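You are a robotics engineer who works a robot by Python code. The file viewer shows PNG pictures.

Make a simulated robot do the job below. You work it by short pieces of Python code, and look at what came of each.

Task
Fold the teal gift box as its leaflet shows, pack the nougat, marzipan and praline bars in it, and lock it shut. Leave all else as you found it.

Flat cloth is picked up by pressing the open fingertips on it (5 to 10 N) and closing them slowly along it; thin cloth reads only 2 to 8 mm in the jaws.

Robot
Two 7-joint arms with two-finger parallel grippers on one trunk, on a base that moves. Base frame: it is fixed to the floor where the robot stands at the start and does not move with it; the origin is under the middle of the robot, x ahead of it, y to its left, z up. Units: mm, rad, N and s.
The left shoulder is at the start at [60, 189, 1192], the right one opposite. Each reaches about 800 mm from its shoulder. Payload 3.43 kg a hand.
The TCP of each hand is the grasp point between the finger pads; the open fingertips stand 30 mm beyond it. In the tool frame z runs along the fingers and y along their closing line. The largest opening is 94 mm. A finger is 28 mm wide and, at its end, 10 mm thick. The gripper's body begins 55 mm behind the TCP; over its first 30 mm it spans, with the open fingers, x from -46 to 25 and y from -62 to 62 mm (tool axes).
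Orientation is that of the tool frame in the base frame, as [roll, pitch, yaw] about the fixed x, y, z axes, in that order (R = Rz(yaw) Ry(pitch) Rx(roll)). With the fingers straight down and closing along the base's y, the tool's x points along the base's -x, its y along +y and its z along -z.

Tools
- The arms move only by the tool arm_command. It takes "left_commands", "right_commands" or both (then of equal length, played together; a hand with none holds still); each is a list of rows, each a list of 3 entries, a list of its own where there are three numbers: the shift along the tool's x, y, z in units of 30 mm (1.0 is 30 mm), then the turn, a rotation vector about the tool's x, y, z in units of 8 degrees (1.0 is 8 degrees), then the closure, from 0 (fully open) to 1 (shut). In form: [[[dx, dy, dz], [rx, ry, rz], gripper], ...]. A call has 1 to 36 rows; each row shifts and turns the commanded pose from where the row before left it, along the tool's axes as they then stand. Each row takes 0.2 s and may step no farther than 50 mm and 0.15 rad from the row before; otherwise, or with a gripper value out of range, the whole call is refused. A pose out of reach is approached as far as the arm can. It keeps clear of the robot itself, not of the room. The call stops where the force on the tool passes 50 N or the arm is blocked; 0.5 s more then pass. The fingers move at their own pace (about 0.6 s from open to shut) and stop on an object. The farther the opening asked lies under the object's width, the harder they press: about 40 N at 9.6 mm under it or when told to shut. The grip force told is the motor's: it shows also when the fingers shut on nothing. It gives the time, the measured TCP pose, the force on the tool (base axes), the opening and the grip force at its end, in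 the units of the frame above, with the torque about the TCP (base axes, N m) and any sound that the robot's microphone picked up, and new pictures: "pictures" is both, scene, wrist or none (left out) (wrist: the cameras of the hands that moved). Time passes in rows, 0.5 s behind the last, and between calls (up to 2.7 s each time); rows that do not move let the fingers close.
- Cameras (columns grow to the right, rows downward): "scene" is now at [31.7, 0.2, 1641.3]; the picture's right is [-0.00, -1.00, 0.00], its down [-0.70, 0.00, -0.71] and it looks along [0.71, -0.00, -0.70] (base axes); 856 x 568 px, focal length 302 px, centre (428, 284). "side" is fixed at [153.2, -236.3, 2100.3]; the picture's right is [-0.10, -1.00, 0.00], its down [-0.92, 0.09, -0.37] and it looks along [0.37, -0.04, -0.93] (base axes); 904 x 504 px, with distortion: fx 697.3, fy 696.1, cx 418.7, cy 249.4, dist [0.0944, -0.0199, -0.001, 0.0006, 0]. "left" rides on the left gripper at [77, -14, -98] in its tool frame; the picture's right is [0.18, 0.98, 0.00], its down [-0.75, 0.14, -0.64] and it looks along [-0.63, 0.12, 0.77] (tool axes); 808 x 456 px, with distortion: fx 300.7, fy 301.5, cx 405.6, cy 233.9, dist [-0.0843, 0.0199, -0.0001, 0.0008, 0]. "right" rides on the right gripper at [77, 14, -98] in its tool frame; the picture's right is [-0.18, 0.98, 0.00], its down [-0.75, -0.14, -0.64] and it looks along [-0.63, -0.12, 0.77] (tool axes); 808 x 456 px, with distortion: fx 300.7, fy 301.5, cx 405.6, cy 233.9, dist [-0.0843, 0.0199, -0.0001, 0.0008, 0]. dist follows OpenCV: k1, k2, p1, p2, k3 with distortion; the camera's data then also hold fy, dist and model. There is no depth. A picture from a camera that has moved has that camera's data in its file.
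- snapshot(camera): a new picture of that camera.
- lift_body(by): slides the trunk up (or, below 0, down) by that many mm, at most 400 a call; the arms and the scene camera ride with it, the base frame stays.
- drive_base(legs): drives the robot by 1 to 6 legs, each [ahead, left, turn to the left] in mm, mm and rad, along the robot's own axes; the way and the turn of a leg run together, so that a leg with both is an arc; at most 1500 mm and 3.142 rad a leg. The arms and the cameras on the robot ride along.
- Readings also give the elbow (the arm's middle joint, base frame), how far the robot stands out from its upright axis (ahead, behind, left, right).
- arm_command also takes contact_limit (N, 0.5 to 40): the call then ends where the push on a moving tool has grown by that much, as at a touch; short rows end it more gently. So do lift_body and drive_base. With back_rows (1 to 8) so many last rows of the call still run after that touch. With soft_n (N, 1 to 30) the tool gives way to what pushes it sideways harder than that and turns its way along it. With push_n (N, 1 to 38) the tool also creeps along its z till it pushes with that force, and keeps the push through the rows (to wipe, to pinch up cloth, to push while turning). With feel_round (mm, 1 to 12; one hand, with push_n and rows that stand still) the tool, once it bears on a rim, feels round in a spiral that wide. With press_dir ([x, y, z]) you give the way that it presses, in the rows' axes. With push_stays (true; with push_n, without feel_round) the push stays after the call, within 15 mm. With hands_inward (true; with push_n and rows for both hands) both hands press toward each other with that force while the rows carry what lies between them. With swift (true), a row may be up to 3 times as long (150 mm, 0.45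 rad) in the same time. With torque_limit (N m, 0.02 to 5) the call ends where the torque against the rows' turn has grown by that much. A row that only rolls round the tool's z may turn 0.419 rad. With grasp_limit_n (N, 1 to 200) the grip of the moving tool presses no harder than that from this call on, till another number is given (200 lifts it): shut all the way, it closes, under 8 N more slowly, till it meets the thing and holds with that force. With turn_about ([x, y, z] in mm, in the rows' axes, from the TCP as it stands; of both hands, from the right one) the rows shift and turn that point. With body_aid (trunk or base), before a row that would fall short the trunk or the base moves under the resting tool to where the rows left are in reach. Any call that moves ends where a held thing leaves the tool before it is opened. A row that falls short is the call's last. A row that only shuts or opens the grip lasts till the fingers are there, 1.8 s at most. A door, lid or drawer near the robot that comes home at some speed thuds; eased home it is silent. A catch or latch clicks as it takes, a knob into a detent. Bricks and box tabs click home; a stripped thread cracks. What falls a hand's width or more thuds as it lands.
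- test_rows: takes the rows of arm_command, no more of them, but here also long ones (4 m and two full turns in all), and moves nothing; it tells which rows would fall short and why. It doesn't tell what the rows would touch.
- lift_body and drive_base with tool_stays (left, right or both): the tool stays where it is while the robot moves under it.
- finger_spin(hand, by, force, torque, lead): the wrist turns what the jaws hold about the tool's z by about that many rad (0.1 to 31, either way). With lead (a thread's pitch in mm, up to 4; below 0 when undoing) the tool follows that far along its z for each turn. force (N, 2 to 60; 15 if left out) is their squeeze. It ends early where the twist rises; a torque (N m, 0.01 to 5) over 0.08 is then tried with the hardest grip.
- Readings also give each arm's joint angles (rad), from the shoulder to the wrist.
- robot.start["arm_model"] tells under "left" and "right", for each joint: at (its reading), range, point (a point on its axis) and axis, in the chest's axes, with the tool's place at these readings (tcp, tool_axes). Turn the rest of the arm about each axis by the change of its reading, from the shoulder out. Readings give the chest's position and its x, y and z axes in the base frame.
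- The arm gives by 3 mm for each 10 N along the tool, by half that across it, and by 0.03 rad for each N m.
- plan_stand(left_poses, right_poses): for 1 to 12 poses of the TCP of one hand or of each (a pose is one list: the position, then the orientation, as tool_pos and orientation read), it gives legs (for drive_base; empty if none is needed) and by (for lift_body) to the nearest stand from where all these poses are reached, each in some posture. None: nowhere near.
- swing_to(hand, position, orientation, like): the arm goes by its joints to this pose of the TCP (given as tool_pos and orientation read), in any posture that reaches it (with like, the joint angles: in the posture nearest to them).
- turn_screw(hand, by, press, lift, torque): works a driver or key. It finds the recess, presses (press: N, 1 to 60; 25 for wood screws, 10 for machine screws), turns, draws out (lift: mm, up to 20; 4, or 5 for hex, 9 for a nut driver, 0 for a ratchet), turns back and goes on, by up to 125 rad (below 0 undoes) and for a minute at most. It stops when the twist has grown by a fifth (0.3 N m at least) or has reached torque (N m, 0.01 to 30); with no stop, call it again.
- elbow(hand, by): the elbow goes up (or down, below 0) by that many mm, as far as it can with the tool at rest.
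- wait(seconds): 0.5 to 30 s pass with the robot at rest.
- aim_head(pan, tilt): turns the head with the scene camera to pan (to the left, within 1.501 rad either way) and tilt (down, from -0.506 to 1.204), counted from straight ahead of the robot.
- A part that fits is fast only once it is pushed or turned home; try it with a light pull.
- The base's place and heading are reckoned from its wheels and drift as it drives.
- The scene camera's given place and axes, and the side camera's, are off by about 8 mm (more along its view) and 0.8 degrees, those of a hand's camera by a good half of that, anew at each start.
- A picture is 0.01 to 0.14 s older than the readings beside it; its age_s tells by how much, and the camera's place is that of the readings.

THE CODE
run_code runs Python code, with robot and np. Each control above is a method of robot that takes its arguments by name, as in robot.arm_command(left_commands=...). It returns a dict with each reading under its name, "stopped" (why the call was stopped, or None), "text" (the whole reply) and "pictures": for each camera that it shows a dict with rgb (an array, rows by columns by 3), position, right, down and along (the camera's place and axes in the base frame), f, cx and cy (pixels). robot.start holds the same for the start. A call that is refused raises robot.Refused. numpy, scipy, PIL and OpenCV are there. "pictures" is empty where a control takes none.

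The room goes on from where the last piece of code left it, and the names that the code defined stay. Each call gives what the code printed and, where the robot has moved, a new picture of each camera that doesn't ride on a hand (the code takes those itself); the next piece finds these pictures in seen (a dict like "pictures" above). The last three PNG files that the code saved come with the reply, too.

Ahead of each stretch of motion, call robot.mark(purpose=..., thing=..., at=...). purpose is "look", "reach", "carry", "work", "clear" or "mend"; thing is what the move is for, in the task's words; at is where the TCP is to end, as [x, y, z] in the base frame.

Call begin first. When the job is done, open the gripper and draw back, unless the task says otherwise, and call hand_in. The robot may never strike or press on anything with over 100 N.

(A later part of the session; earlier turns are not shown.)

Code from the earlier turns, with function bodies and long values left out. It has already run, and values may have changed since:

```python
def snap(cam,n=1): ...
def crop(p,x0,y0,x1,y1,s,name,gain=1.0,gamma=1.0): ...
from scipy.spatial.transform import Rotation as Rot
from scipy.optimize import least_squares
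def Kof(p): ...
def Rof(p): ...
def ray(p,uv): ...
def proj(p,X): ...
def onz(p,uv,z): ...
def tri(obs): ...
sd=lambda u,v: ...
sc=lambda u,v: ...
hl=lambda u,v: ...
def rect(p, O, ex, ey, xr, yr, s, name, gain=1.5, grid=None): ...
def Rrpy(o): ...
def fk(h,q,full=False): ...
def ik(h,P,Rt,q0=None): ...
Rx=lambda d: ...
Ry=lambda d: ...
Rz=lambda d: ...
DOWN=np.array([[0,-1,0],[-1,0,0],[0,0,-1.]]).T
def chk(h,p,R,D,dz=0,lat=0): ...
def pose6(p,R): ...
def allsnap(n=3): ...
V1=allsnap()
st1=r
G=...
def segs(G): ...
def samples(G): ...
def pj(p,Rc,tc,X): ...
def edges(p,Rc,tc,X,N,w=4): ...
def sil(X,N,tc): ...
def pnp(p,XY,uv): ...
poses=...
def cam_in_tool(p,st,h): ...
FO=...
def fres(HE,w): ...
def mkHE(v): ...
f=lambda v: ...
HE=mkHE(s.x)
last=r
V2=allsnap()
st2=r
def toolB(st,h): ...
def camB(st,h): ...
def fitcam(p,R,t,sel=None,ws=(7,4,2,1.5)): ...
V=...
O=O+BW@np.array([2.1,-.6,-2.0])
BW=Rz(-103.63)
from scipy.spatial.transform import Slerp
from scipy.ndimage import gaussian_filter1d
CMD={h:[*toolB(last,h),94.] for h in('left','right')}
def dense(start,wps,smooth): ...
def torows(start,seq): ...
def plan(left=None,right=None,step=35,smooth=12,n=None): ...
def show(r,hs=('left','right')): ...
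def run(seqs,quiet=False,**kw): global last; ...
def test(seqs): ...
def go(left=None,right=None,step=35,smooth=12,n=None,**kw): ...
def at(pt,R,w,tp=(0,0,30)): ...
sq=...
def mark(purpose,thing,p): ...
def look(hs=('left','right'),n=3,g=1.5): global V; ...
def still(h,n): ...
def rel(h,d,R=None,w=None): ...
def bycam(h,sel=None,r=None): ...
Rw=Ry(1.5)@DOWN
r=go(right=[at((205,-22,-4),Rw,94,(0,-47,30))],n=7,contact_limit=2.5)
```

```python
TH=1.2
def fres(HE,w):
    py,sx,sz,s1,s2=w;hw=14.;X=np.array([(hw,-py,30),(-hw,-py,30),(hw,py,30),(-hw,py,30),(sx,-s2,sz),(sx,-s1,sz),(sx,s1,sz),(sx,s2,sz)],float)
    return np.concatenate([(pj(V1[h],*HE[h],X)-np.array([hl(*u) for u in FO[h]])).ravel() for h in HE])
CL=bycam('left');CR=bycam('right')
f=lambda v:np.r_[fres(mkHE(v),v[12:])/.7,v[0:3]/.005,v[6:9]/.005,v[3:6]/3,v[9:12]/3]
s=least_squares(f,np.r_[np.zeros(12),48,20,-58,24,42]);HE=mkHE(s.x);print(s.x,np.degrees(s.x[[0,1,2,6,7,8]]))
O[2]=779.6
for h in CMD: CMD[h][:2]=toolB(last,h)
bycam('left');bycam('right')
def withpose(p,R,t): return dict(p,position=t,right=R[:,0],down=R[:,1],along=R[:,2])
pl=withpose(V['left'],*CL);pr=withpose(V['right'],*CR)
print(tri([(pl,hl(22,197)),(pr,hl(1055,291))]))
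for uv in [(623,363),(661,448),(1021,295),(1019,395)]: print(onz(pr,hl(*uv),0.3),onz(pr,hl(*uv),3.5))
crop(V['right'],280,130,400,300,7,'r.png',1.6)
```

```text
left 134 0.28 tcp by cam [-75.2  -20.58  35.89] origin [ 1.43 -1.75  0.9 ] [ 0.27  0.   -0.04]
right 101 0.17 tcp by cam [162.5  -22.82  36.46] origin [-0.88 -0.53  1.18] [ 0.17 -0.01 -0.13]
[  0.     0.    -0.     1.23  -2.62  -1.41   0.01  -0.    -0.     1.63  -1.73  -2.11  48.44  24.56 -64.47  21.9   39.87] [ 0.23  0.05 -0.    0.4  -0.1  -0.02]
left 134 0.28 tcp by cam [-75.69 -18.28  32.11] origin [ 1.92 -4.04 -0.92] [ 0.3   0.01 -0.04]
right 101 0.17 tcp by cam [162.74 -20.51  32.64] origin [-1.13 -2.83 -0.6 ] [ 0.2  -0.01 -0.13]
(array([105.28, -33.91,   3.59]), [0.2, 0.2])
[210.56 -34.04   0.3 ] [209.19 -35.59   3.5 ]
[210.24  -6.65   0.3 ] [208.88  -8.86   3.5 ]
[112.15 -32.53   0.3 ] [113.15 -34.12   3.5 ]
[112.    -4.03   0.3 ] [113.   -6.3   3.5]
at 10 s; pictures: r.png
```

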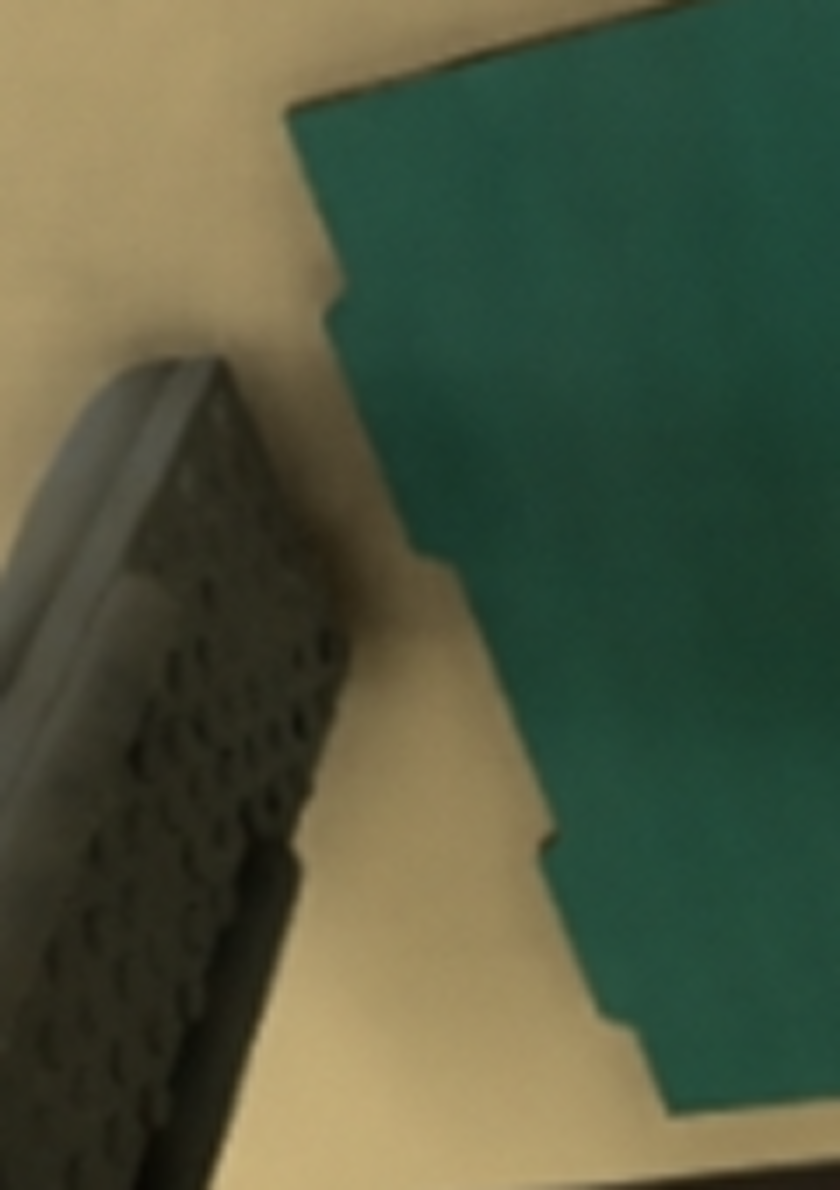

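```python
O=O+BW@np.array([0.3,-3.6,0])
for h in CMD: CMD[h][:2]=toolB(last,h)
for h in HE: HE[h]=(HE[h][0],np.array([0,0,30])+(HE[h][1]-[0,0,30])*1.006)
mark('work','side wall of the teal gift box',(153,-20,32))
r=go(right=[rel('right',(-2,0,-.5)),rel('right',(-12,0,-.6))],smooth=0,n=10,contact_limit=5)
look();bycam('left');CR=bycam('right')
crop(V['right'],280,130,400,300,6,'r.png',1.6)
```

```text
left pos [-74.09 -18.84  31.1 ] err [0. 0. 0.] rot [ 0.   -0.03  0.13] F [-2.82 -1.51 10.9 ] M [-0.    0.05 -0.01] w 40.1 0.1
right pos [161.07 -20.26  32.  ] err [11.81 -0.05  0.6 ] rot [-0.11  1.92 -0.27] F [-0.32 -0.39 -0.1 ] M [0.01 0.01 0.01] w 93.8 0.1
t 10.8 stopped stopped in row 2 (right hand): the force on the tool changed by as much as was asked; the commanded pose now lies on the row's line, as far along as the tool got {'left_still pressing with': 12, "right joints allow a turn about the tool's z of": [3.665, -2.967], 'stopped in row 2 (right hand)': "the force on the tool changed by as much as was asked; the commanded pose now lies on the row's line, as far along as the tool got"} []
left 134 0.28 tcp by cam [-75.79 -17.82  31.33] origin [ 1.71 -0.92 -0.14] [ 0.29  0.   -0.04]
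right 101 0.17 tcp by cam [162.51 -20.1   31.82] origin [-1.4   0.34  0.27] [ 0.18  0.01 -0.14]
at 11 s; pictures: scene, side, left.png, right.png, r.png
```

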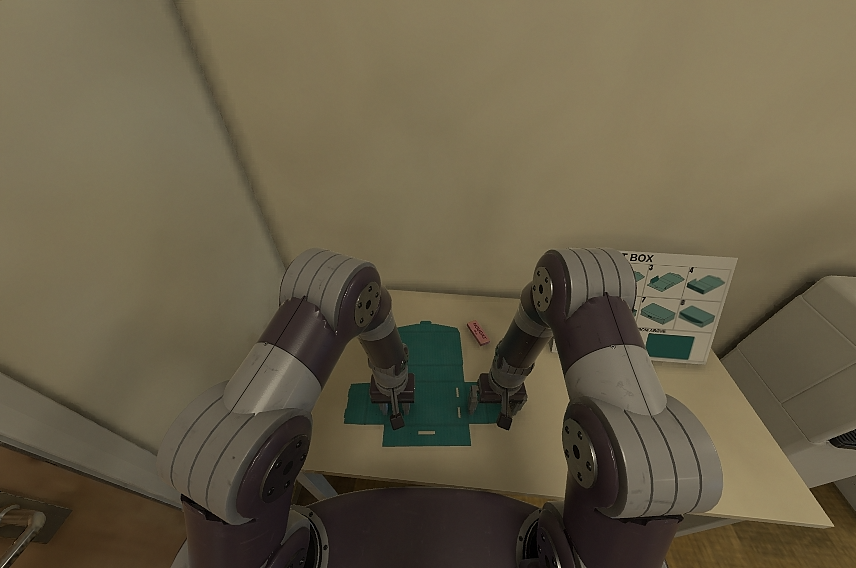

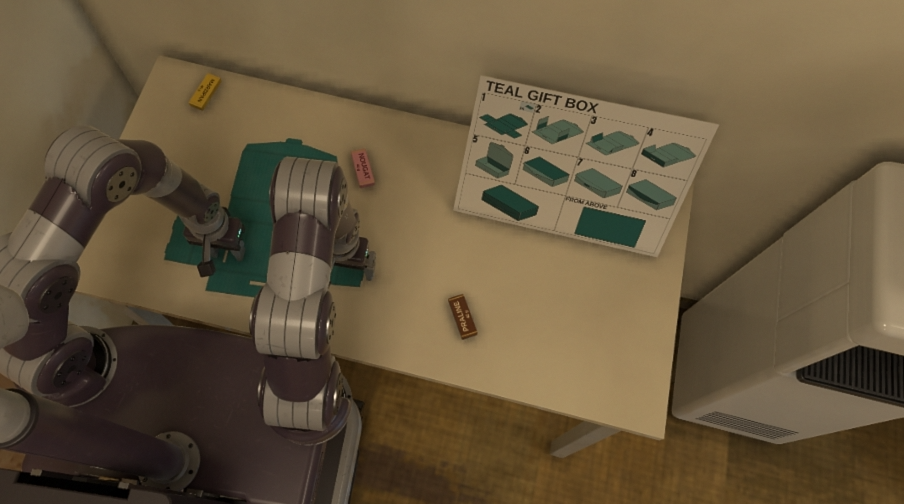

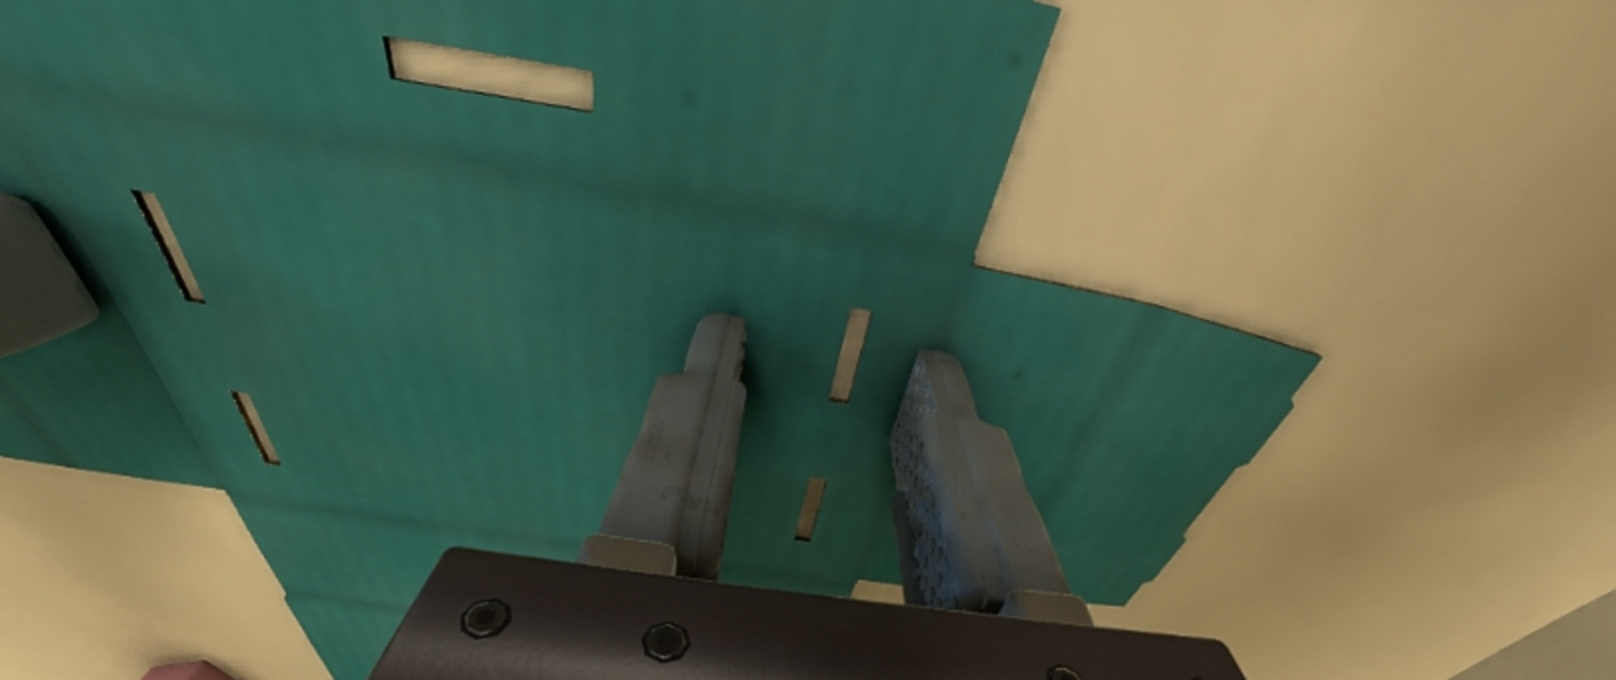

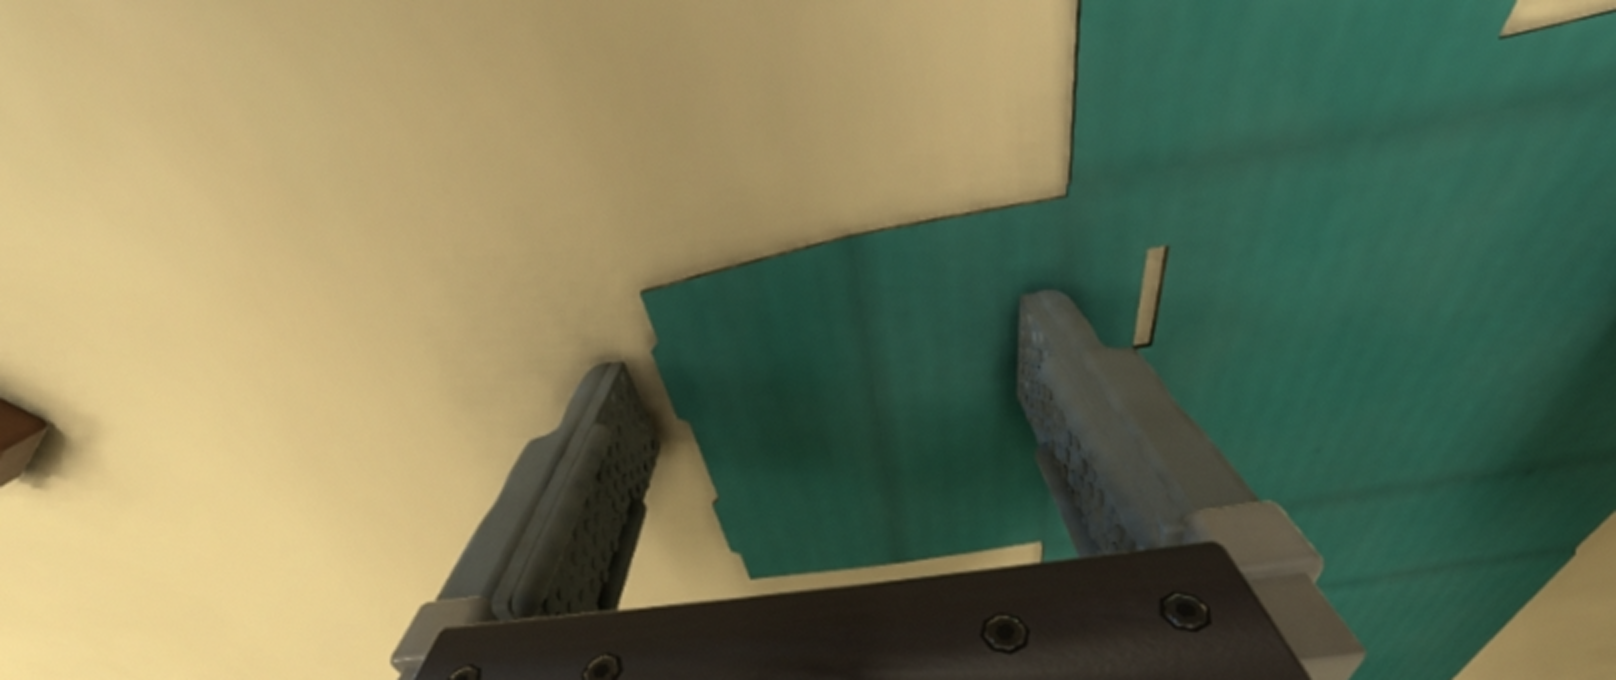

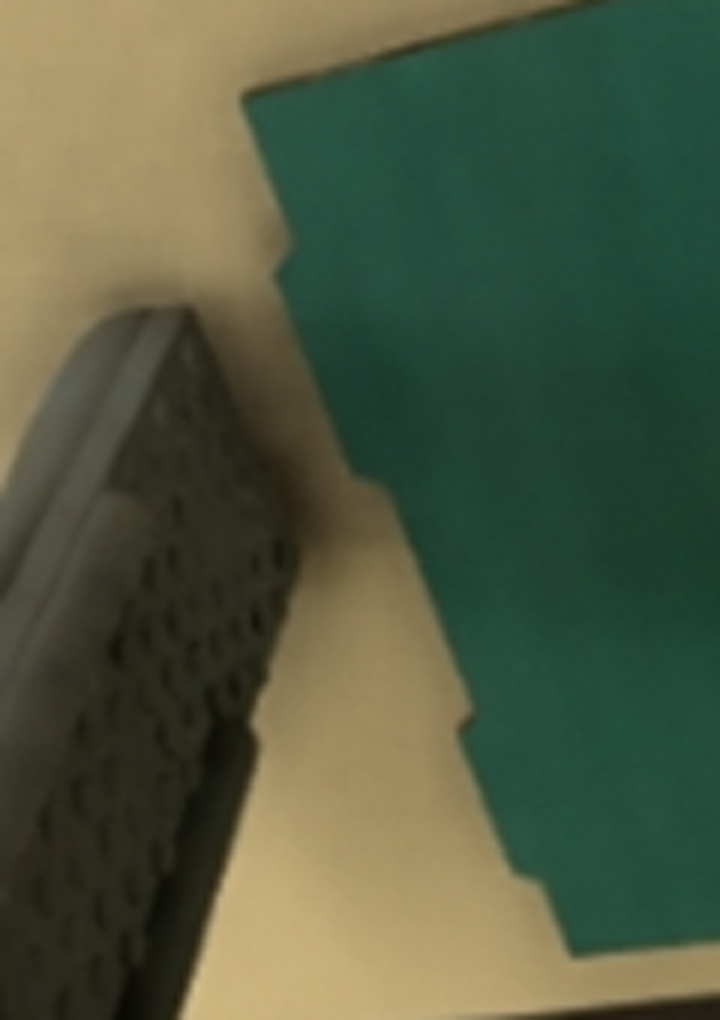

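```python
def show(r,hs=('left','right')):
    for h in hs:
        t,R=toolB(r,h)
        print(h,'pos',t,'err',t-CMD[h][0],'rot',np.degrees(Rot.from_matrix(R@DOWN.T).as_rotvec()),'F',BW.T@np.array(r.get(h+'_mean force',r[h+'_force'])),'M',BW.T@np.array(r[h+'_wrist_torque']),'w',r[h+'_gripper_width'],r[h+'_grasp_force'])
    known=set(robot.start.keys())
    print('t',r['time'],'stopped',r['stopped'],{k:v for k,v in r.items() if k not in known and 'allow' not in k and 'mean' not in k and 'stopped' not in k},[l for l in r['text'].split('\n') if l.split(':')[0] not in r])
def hold(sq,k=2): return {h:s+[s[-1]]*k for h,s in sq.items()}
r=run(hold(plan(right=[rel('right',(-7.5,0,-.12))],n=4)))
V={'right':snap('right',3)};CR=bycam('right')
crop(V['right'],280,130,400,300,6,'r.png',1.6)
```

```text
left pos [-73.99 -18.82  31.1 ] err [0.1  0.02 0.  ] rot [ 0.   -0.03  0.13] F [-2.88  0.08 11.09] M [ 0.02  0.05 -0.01] w 40.1 0.2
right pos [153.38 -21.2   32.3 ] err [-0.2  -0.94  0.42] rot [-0.05  1.58 -0.27] F [ 3.36 -0.2   3.49] M [ 0.01 -0.32 -0.06] w 93.8 0.1
t 12.0 stopped None {'left_still pressing with': 12} []
right 98 0.22 tcp by cam [155.32 -20.85  31.18] origin [-1.99 -0.2   1.41] [ 0.12  0.09 -0.03]
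at 12 s; pictures: scene, side, r.png
```

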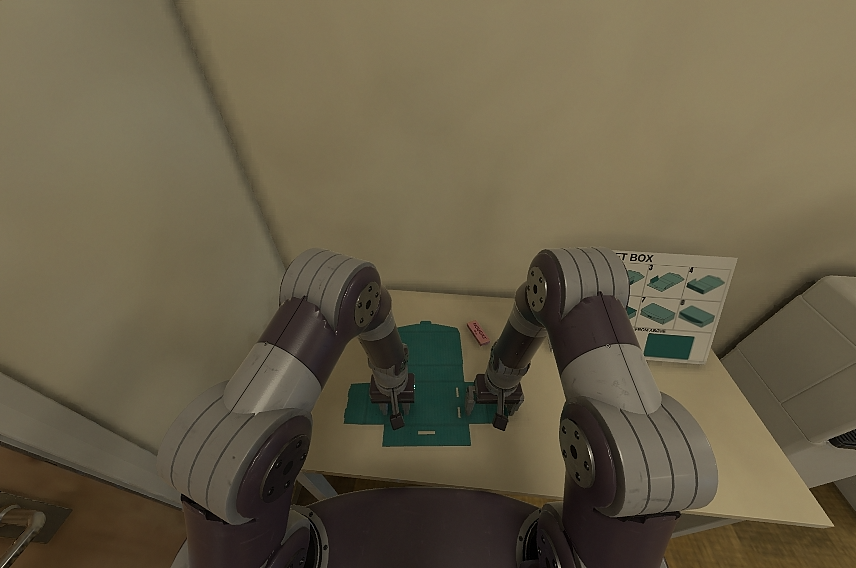

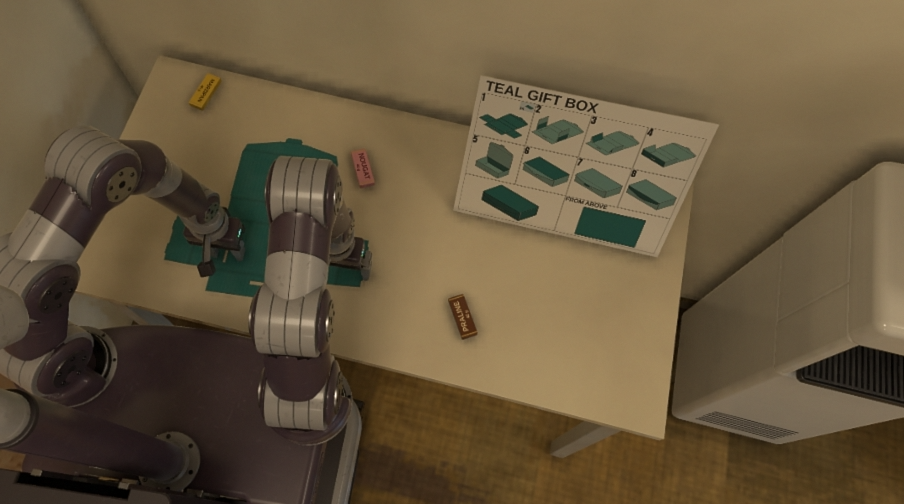

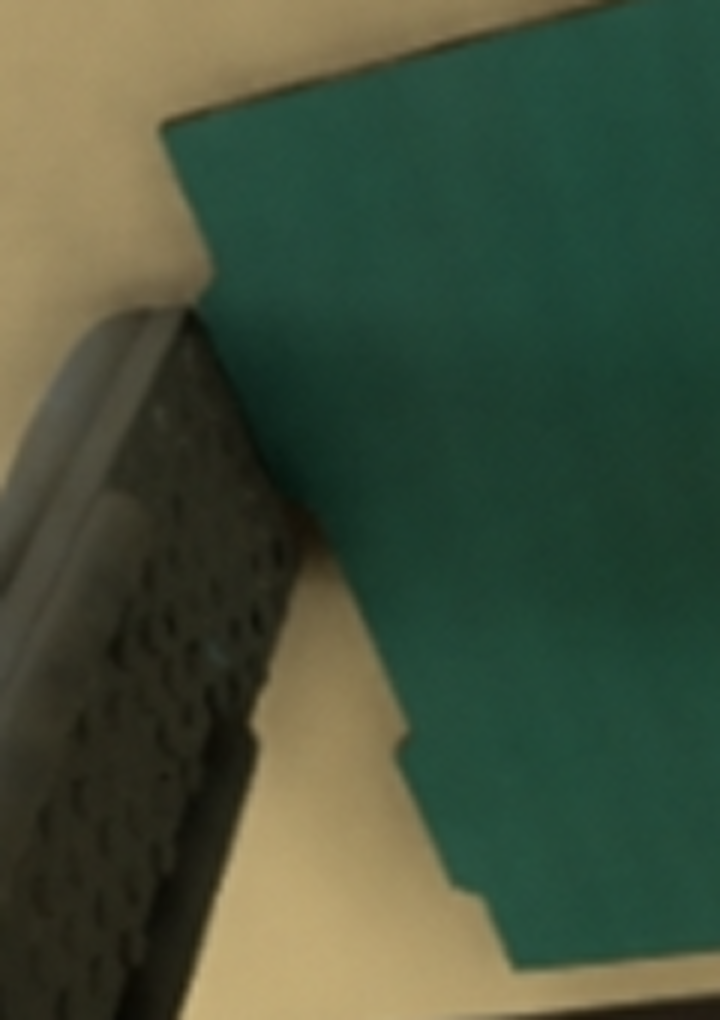

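```python
r=run(hold(plan(right=[rel('right',(-1.3,0,.1))],n=1)))
V={'right':snap('right',3)};CR=bycam('right')
crop(V['right'],280,130,400,300,5,'r.png',1.8)
```

```text
left pos [-73.99 -18.82  31.1 ] err [0.1  0.02 0.  ] rot [ 0.   -0.03  0.13] F [-2.54 -0.43 11.09] M [ 0.01  0.09 -0.01] w 40.1 0.1
right pos [153.04 -21.08  32.3 ] err [ 0.77 -0.82  0.32] rot [ 0.06  1.47 -0.33] F [ 4.85 -0.13  4.14] M [-0.   -0.41 -0.01] w 93.8 0.1
t 12.7 stopped None {'left_still pressing with': 12} []
right 97 0.16 tcp by cam [155.02 -20.78  31.14] origin [-1.98 -0.03  1.34] [ 0.25  0.03 -0.05]
at 13 s; pictures: scene, side, r.png
```

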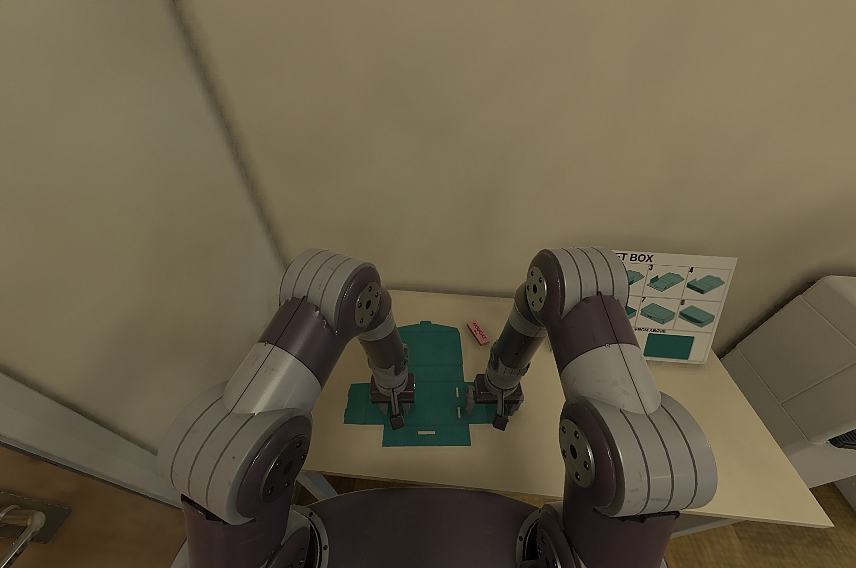

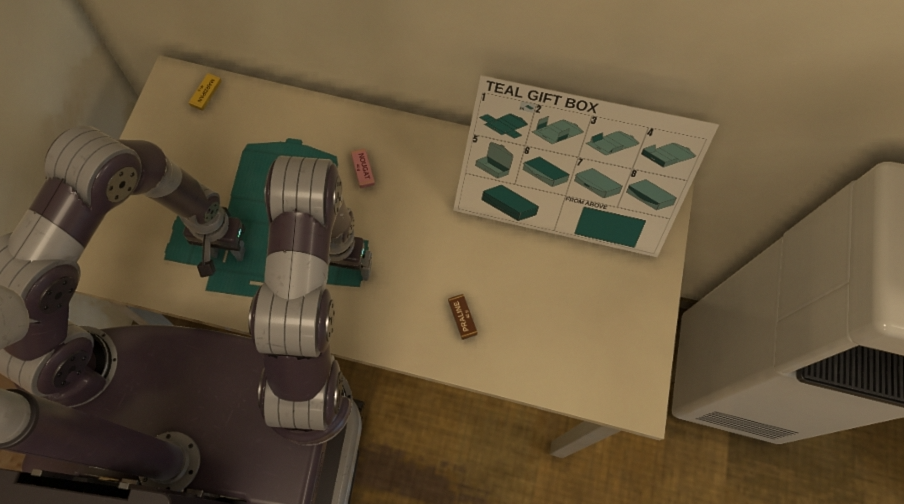

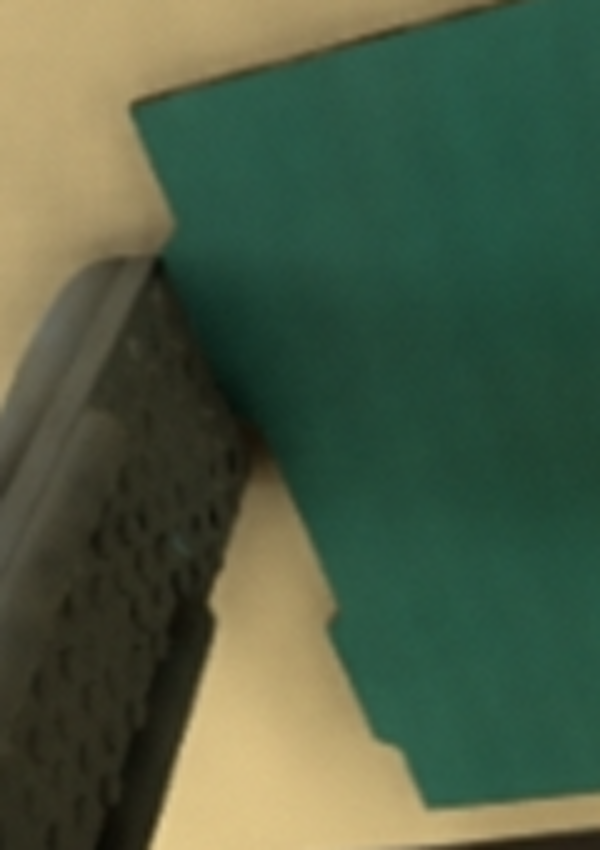

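```python
P0=CMD['right'][0].copy()
sq=[(P0+[-1.5,0,0],CMD['right'][1],94)]
for z in (2,6,12,19,24):
    sq.append((P0+[-1.8-(100-np.sqrt(100**2-z*z))*1.1,0,z],CMD['right'][1],94))
mark('work','side wall of the teal gift box',sq[-1][0])
r=run(hold({'right':sq}))
look()
```

```text
left pos [-74.31 -18.79  31.1 ] err [-0.22  0.05  0.  ] rot [ 0.   -0.03  0.25] F [-2.5  -0.46 10.82] M [0.03 0.1  0.07] w 40.1 0.1
right pos [147.17 -20.24  56.4 ] err [-0.08  0.03  0.42] rot [-0.17  1.98 -0.27] F [-0.12 -0.13  0.  ] M [-0.03  0.    0.  ] w 93.8 0.0
t 14.4 stopped None {'left_still pressing with': 12} []
at 14 s; pictures: scene, side, left.png, right.png
```

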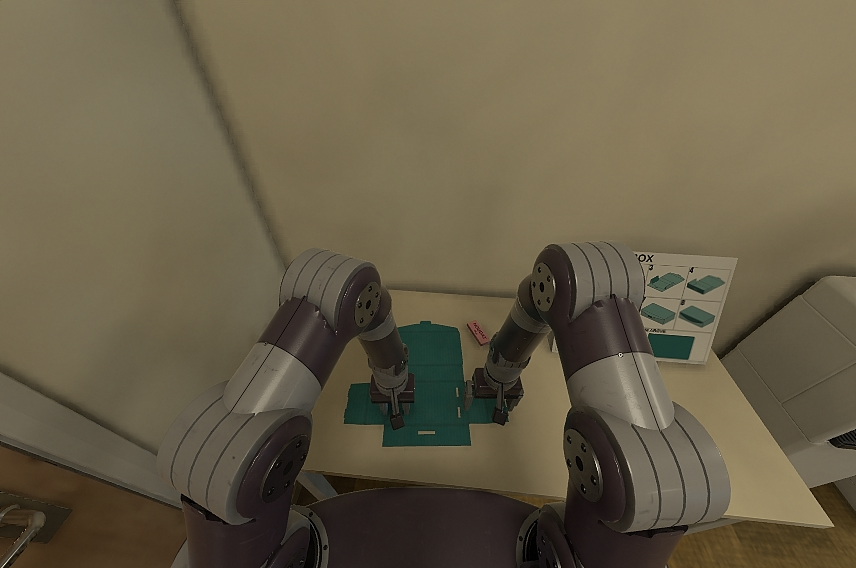

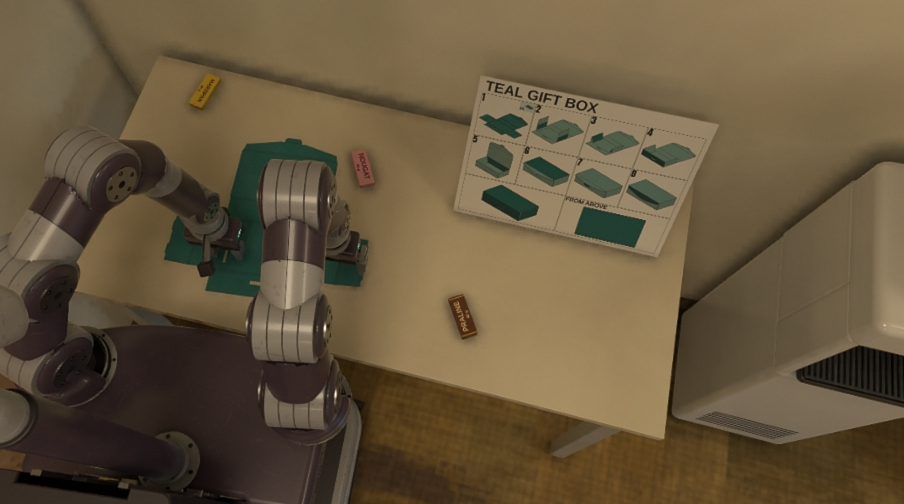

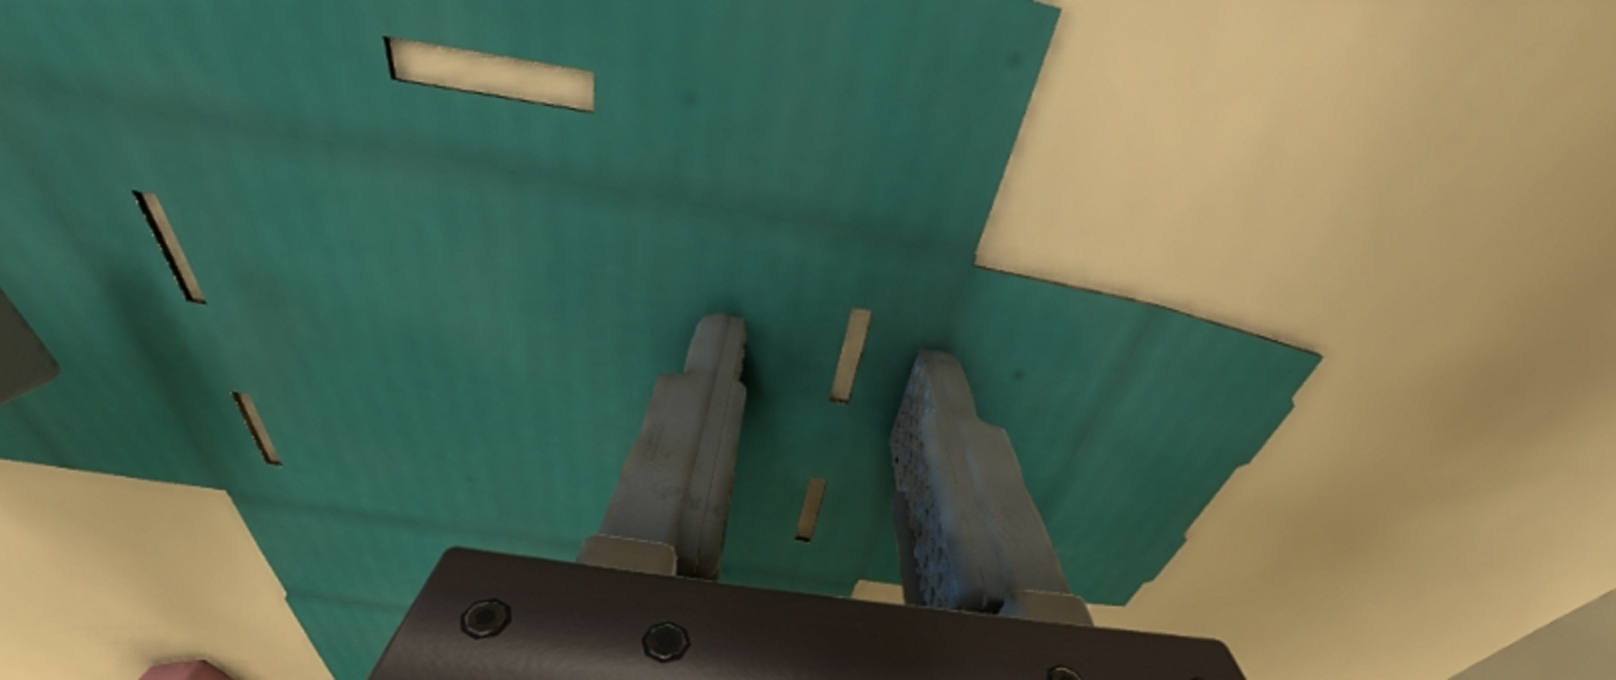

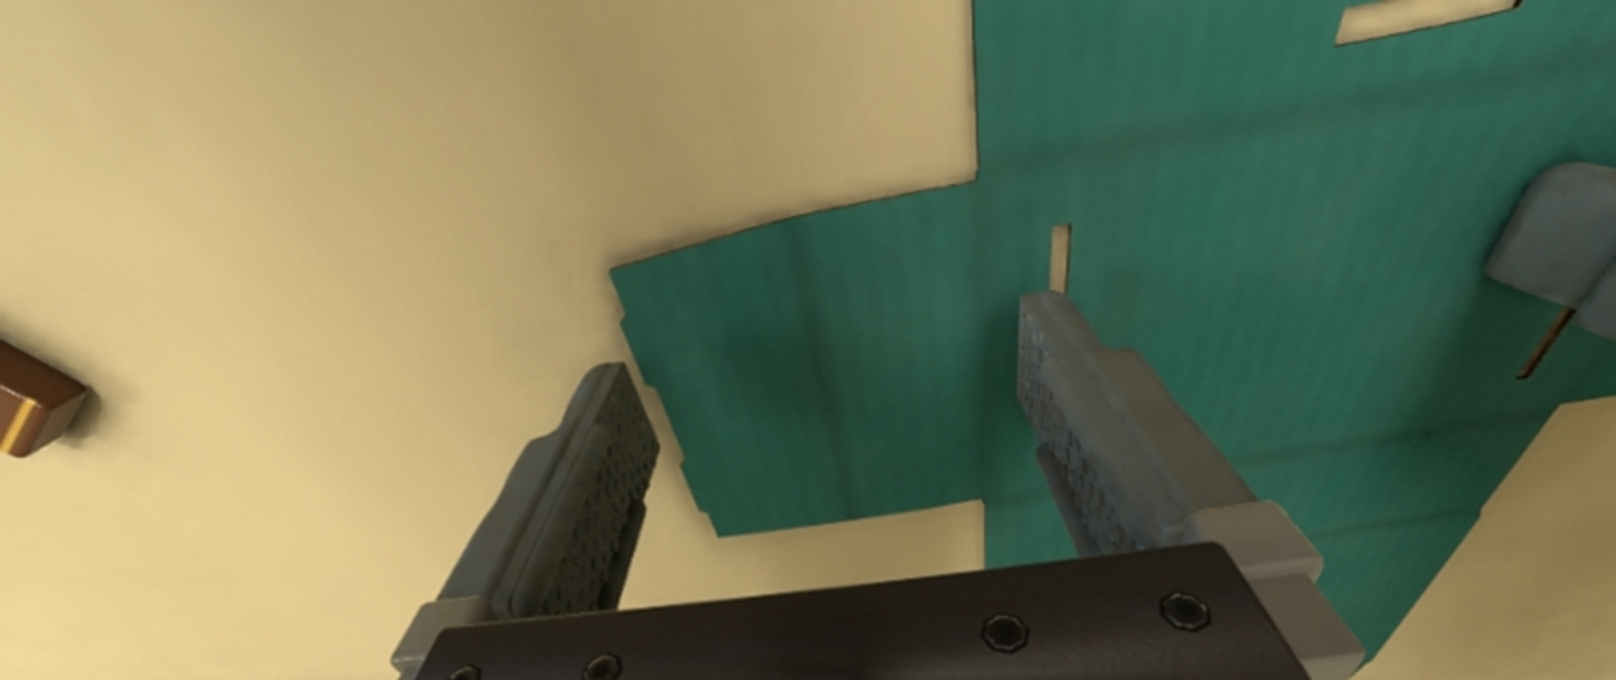

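```python
CR=bycam('right',lambda X:X[:,0]<102.5)
def foldpts(X,ang):
    # ang: dict of crease angles in degrees: ra,rb,la,lb,f,b,l,fl,t ; X flat coords (x,y,z above underside)
    X=np.array(np.atleast_2d(X),float);Y=X.copy();zc=TH/2
    def rot(m,ax,c,a):
        a=np.radians(a);u=Y[m,ax]-c;w=Y[m,2]-zc
        Y[m,ax]=c+u*np.cos(a)-w*np.sin(a);Y[m,2]=zc+u*np.sin(a)+w*np.cos(a)
    mid=abs(X[:,1])<55.5;g=lambda k:ang.get(k,0)
    rot(mid&(X[:,0]>149.5),0,149.5,g('rb'));rot(mid&(X[:,0]>102),0,102,g('ra'))
    rot(mid&(X[:,0]<-149.5),0,-149.5,-g('lb'));rot(mid&(X[:,0]<-102),0,-102,-g('la'))
    rot(X[:,1]<-56,1,-56,-g('f'))
    for c,k in((251,'t'),(220,'fl'),(105.5,'l'),(56,'b')): rot(X[:,1]>c,1,c,g(k))
    return Y
X,N=samples(G);m=X[:,0]>103;R,t=CR;p=V['right'];a=dict(ra=2,rb=0)
for w in(7,4,2):
    idx,E,n=edges(p,R,t,foldpts(sil(X[m],N[m],t),a),N[m],w)
    s=least_squares(lambda v:((pj(p,R,t,foldpts(sil(X[m],N[m],t),dict(ra=v[0],rb=v[1]))[idx])-E)*n).sum(1),[a['ra'],a['rb']],loss='soft_l1',f_scale=.3);a=dict(ra=s.x[0],rb=s.x[1])
print(a,len(idx),np.std(s.fun),foldpts([202,0,0],a))
crop(V['right'],280,70,520,290,5,'r.png',1.8)
```

```text
right 64 0.13 tcp by cam [148.71 -20.71  54.25] origin [-1.38  0.29  1.65] [-0.02 -0.19  0.06]
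{'ra': np.float64(-1.6640764272797754), 'rb': np.float64(2.269299201951254)} 52 0.4210500838288121 [[201.98   0.    -0.82]]
at 14 s; pictures: r.png
```

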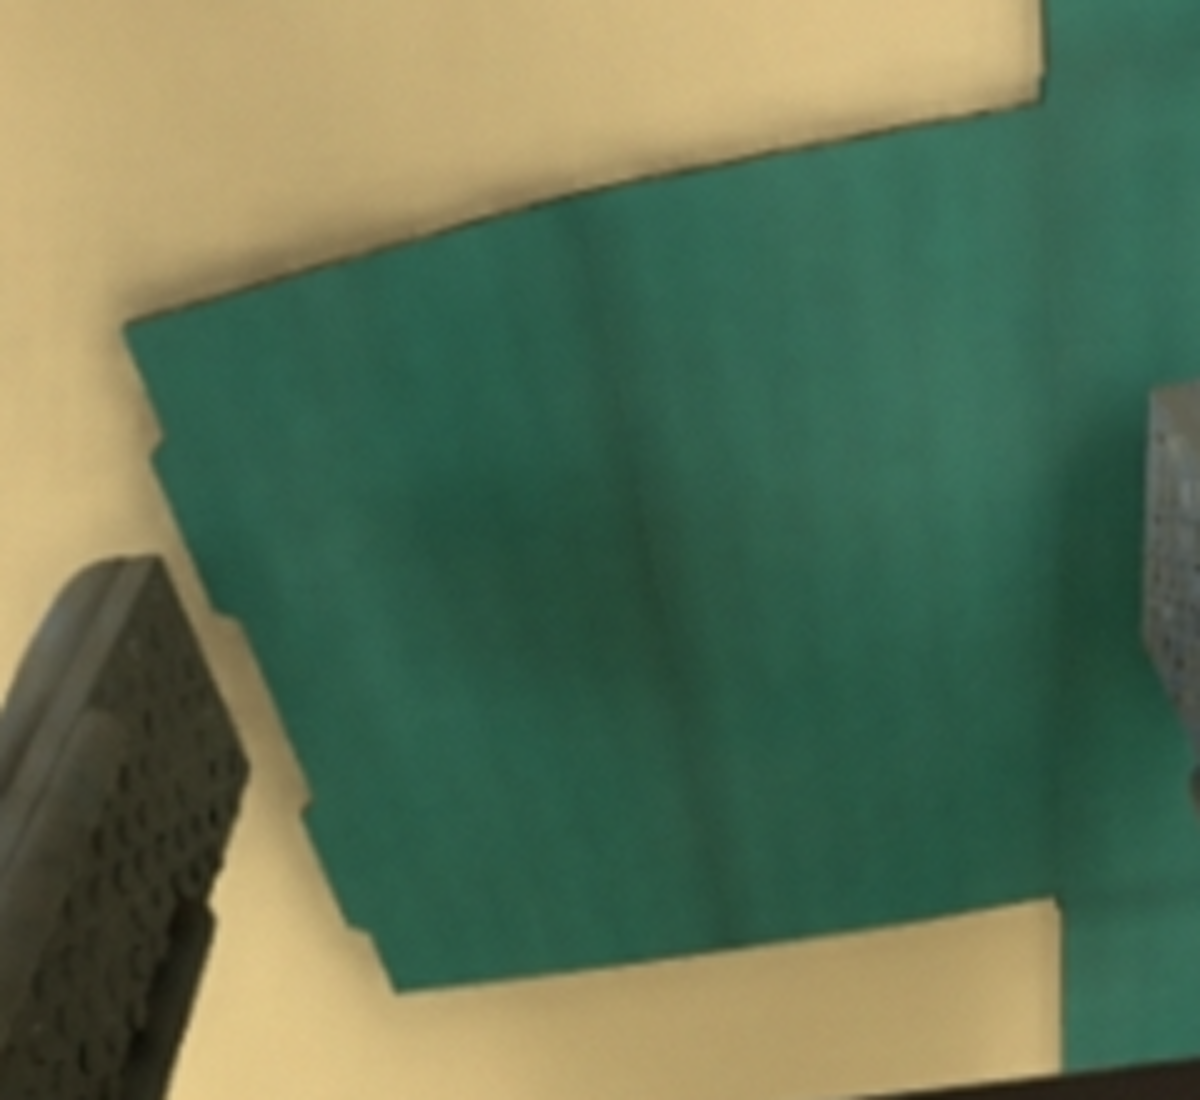

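```python
def fitall(h,ang,free,sel=None,ws=(7,4,2,1.5),cam=None):
    p=V[h];R,t=cam or camB(last,h);R0_,t0=R,t;X,N=samples(G);ang=dict(ang)
    if sel is not None: m=sel(X);X=X[m];N=N[m]
    for w in ws:
        Xs=sil(X,N,t);idx,E,n=edges(p,R,t,foldpts(Xs,ang),N,w)
        def f(v):
            a=dict(ang);a.update({k:ang.get(k,0)+d for k,d in zip(free,v[6:])})
            return ((pj(p,Rot.from_rotvec(v[:3]).as_matrix()@R,t+v[3:6],foldpts(Xs,a)[idx])-E)*n).sum(1)
        s=least_squares(f,np.zeros(6+len(free)),loss='soft_l1',f_scale=.3);v=s.x
        R=Rot.from_rotvec(v[:3]).as_matrix()@R;t=t+v[3:6];ang.update({k:ang.get(k,0)+d for k,d in zip(free,v[6:])})
    Rb=R0_@R.T;Rt=R@HE[h][0].T
    print(h,len(idx),round(np.std(s.fun),2),{k:round(float(a),1) for k,a in ang.items()},'tcp by cam',t-Rt@HE[h][1],'origin',t0-Rb@t,Rot.from_matrix(Rb).as_euler('xyz',degrees=True))
    return R,t,ang
R,t,a=fitall('right',{},['ra','rb']);print(foldpts([202,0,0],a))
R,t,a=fitall('left',{},['ra']);print(foldpts([202,0,0],a))
```

```text
right 116 0.19 {'ra': 0.4, 'rb': 0.7} tcp by cam [148.82 -20.48  55.6 ] origin [-1.68  0.38  0.95] [ 0.07  0.05 -0.03]
[[202.     0.     1.41]]
left 133 0.26 {'ra': 0.2} tcp by cam [-75.59 -17.83  31.37] origin [ 1.24 -0.62 -0.16] [ 0.32 -0.    0.13]
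[[202.     0.     0.41]]
at 14 s; pictures: none, as the robot has not moved
```

```python
Rw=CMD['right'][1]
mark('mend','side wall of the teal gift box',(155,-23,32.6))
r=run(hold(plan(right=[((156,-23,42),Rw,94),((155.5,-23,32.6),Rw,94)],n=4,smooth=3)))
V={'right':snap('right',4)};R,t,a=fitall('right',{},['ra','rb']);print(foldpts([202,0,0],a))
crop(V['right'],280,130,400,300,5,'r.png',1.8)
```

```text
left pos [-74.31 -18.79  31.1 ] err [-0.22  0.05  0.  ] rot [ 0.   -0.03  0.25] F [-2.53 -0.15 11.1 ] M [0.02 0.1  0.03] w 40.1 0.0
right pos [156.83 -23.14  32.3 ] err [ 1.33 -0.14 -0.3 ] rot [-0.17  1.98 -0.27] F [ 0.15  0.18 -0.53] M [-0.04 -0.01  0.01] w 93.8 0.1
t 15.8 stopped None {'left_still pressing with': 12} []
right 99 0.19 {'ra': 0.7, 'rb': 0.5} tcp by cam [157.67 -23.38  32.4 ] origin [-0.87  0.44  0.18] [ 0.12  0.08 -0.05]
[[202.     0.     1.64]]
at 16 s; pictures: scene, side, r.png
```

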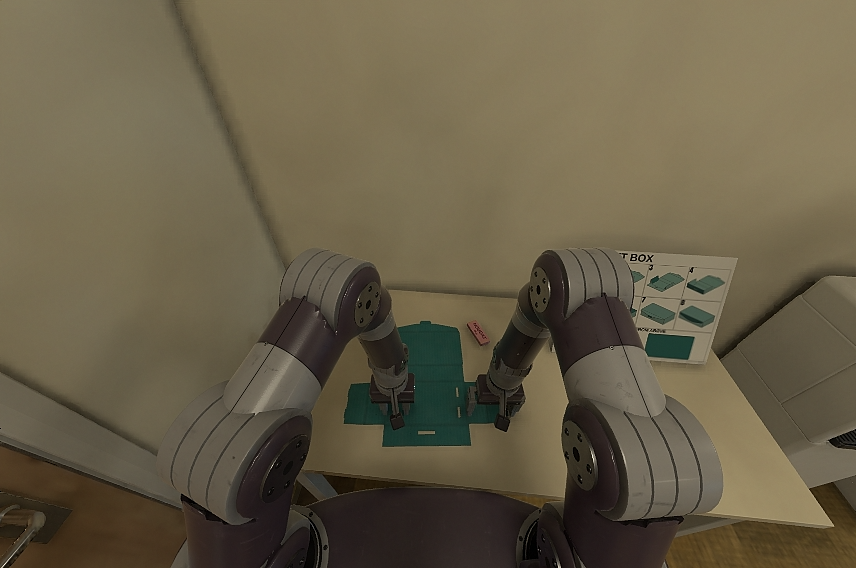

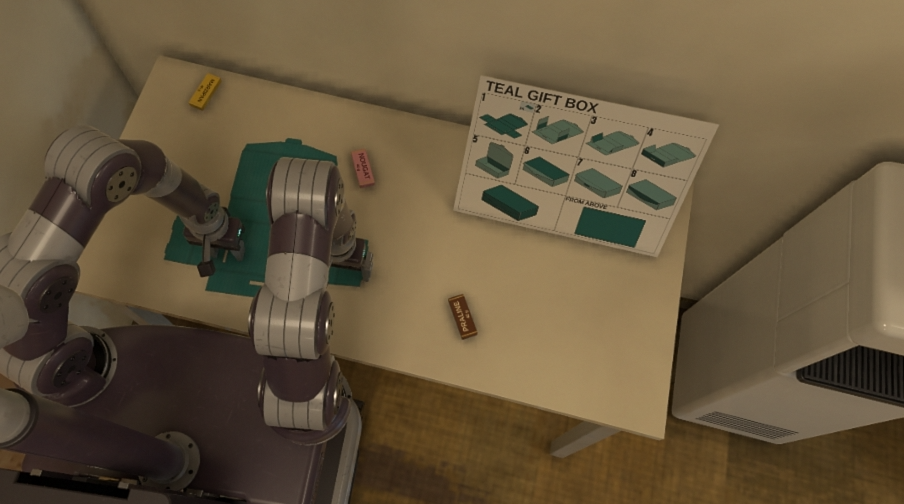

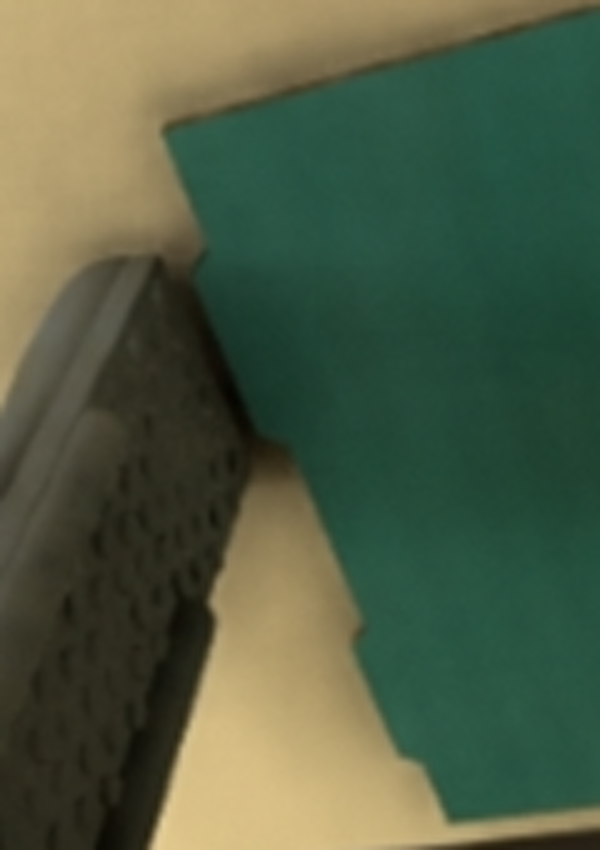

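```python
mark('work','side wall of the teal gift box',(151,-23,32))
r=run(hold({'right':[rel('right',(-1,0,-.5)),rel('right',(-4.2,0,-.5))]}))
V={'right':snap('right',4)};R,t,a=fitall('right',a,['ra','rb']);print(foldpts([202,0,0],a))
crop(V['right'],280,130,400,300,5,'r.png',1.8)
```

```text
left pos [-74.21 -18.77  31.1 ] err [-0.12  0.07  0.  ] rot [-0.    0.09  0.13] F [-5.31  0.22 11.41] M [0.03 0.11 0.02] w 40.1 0.1
right pos [152.48 -23.89  32.7 ] err [ 1.18 -0.89  0.6 ] rot [-0.06  1.52 -0.16] F [7.95 1.23 2.81] M [ 0.04 -0.4   0.1 ] w 93.8 0.2
t 16.6 stopped None {'left_still pressing with': 12} []
right 101 0.21 {'ra': 0.3, 'rb': 1.0} tcp by cam [154.77 -23.94  31.18] origin [-2.33  0.15  1.81] [ 0.08  0.1  -0.02]
[[202.    0.    1.4]]
at 17 s; pictures: scene, side, r.png
```

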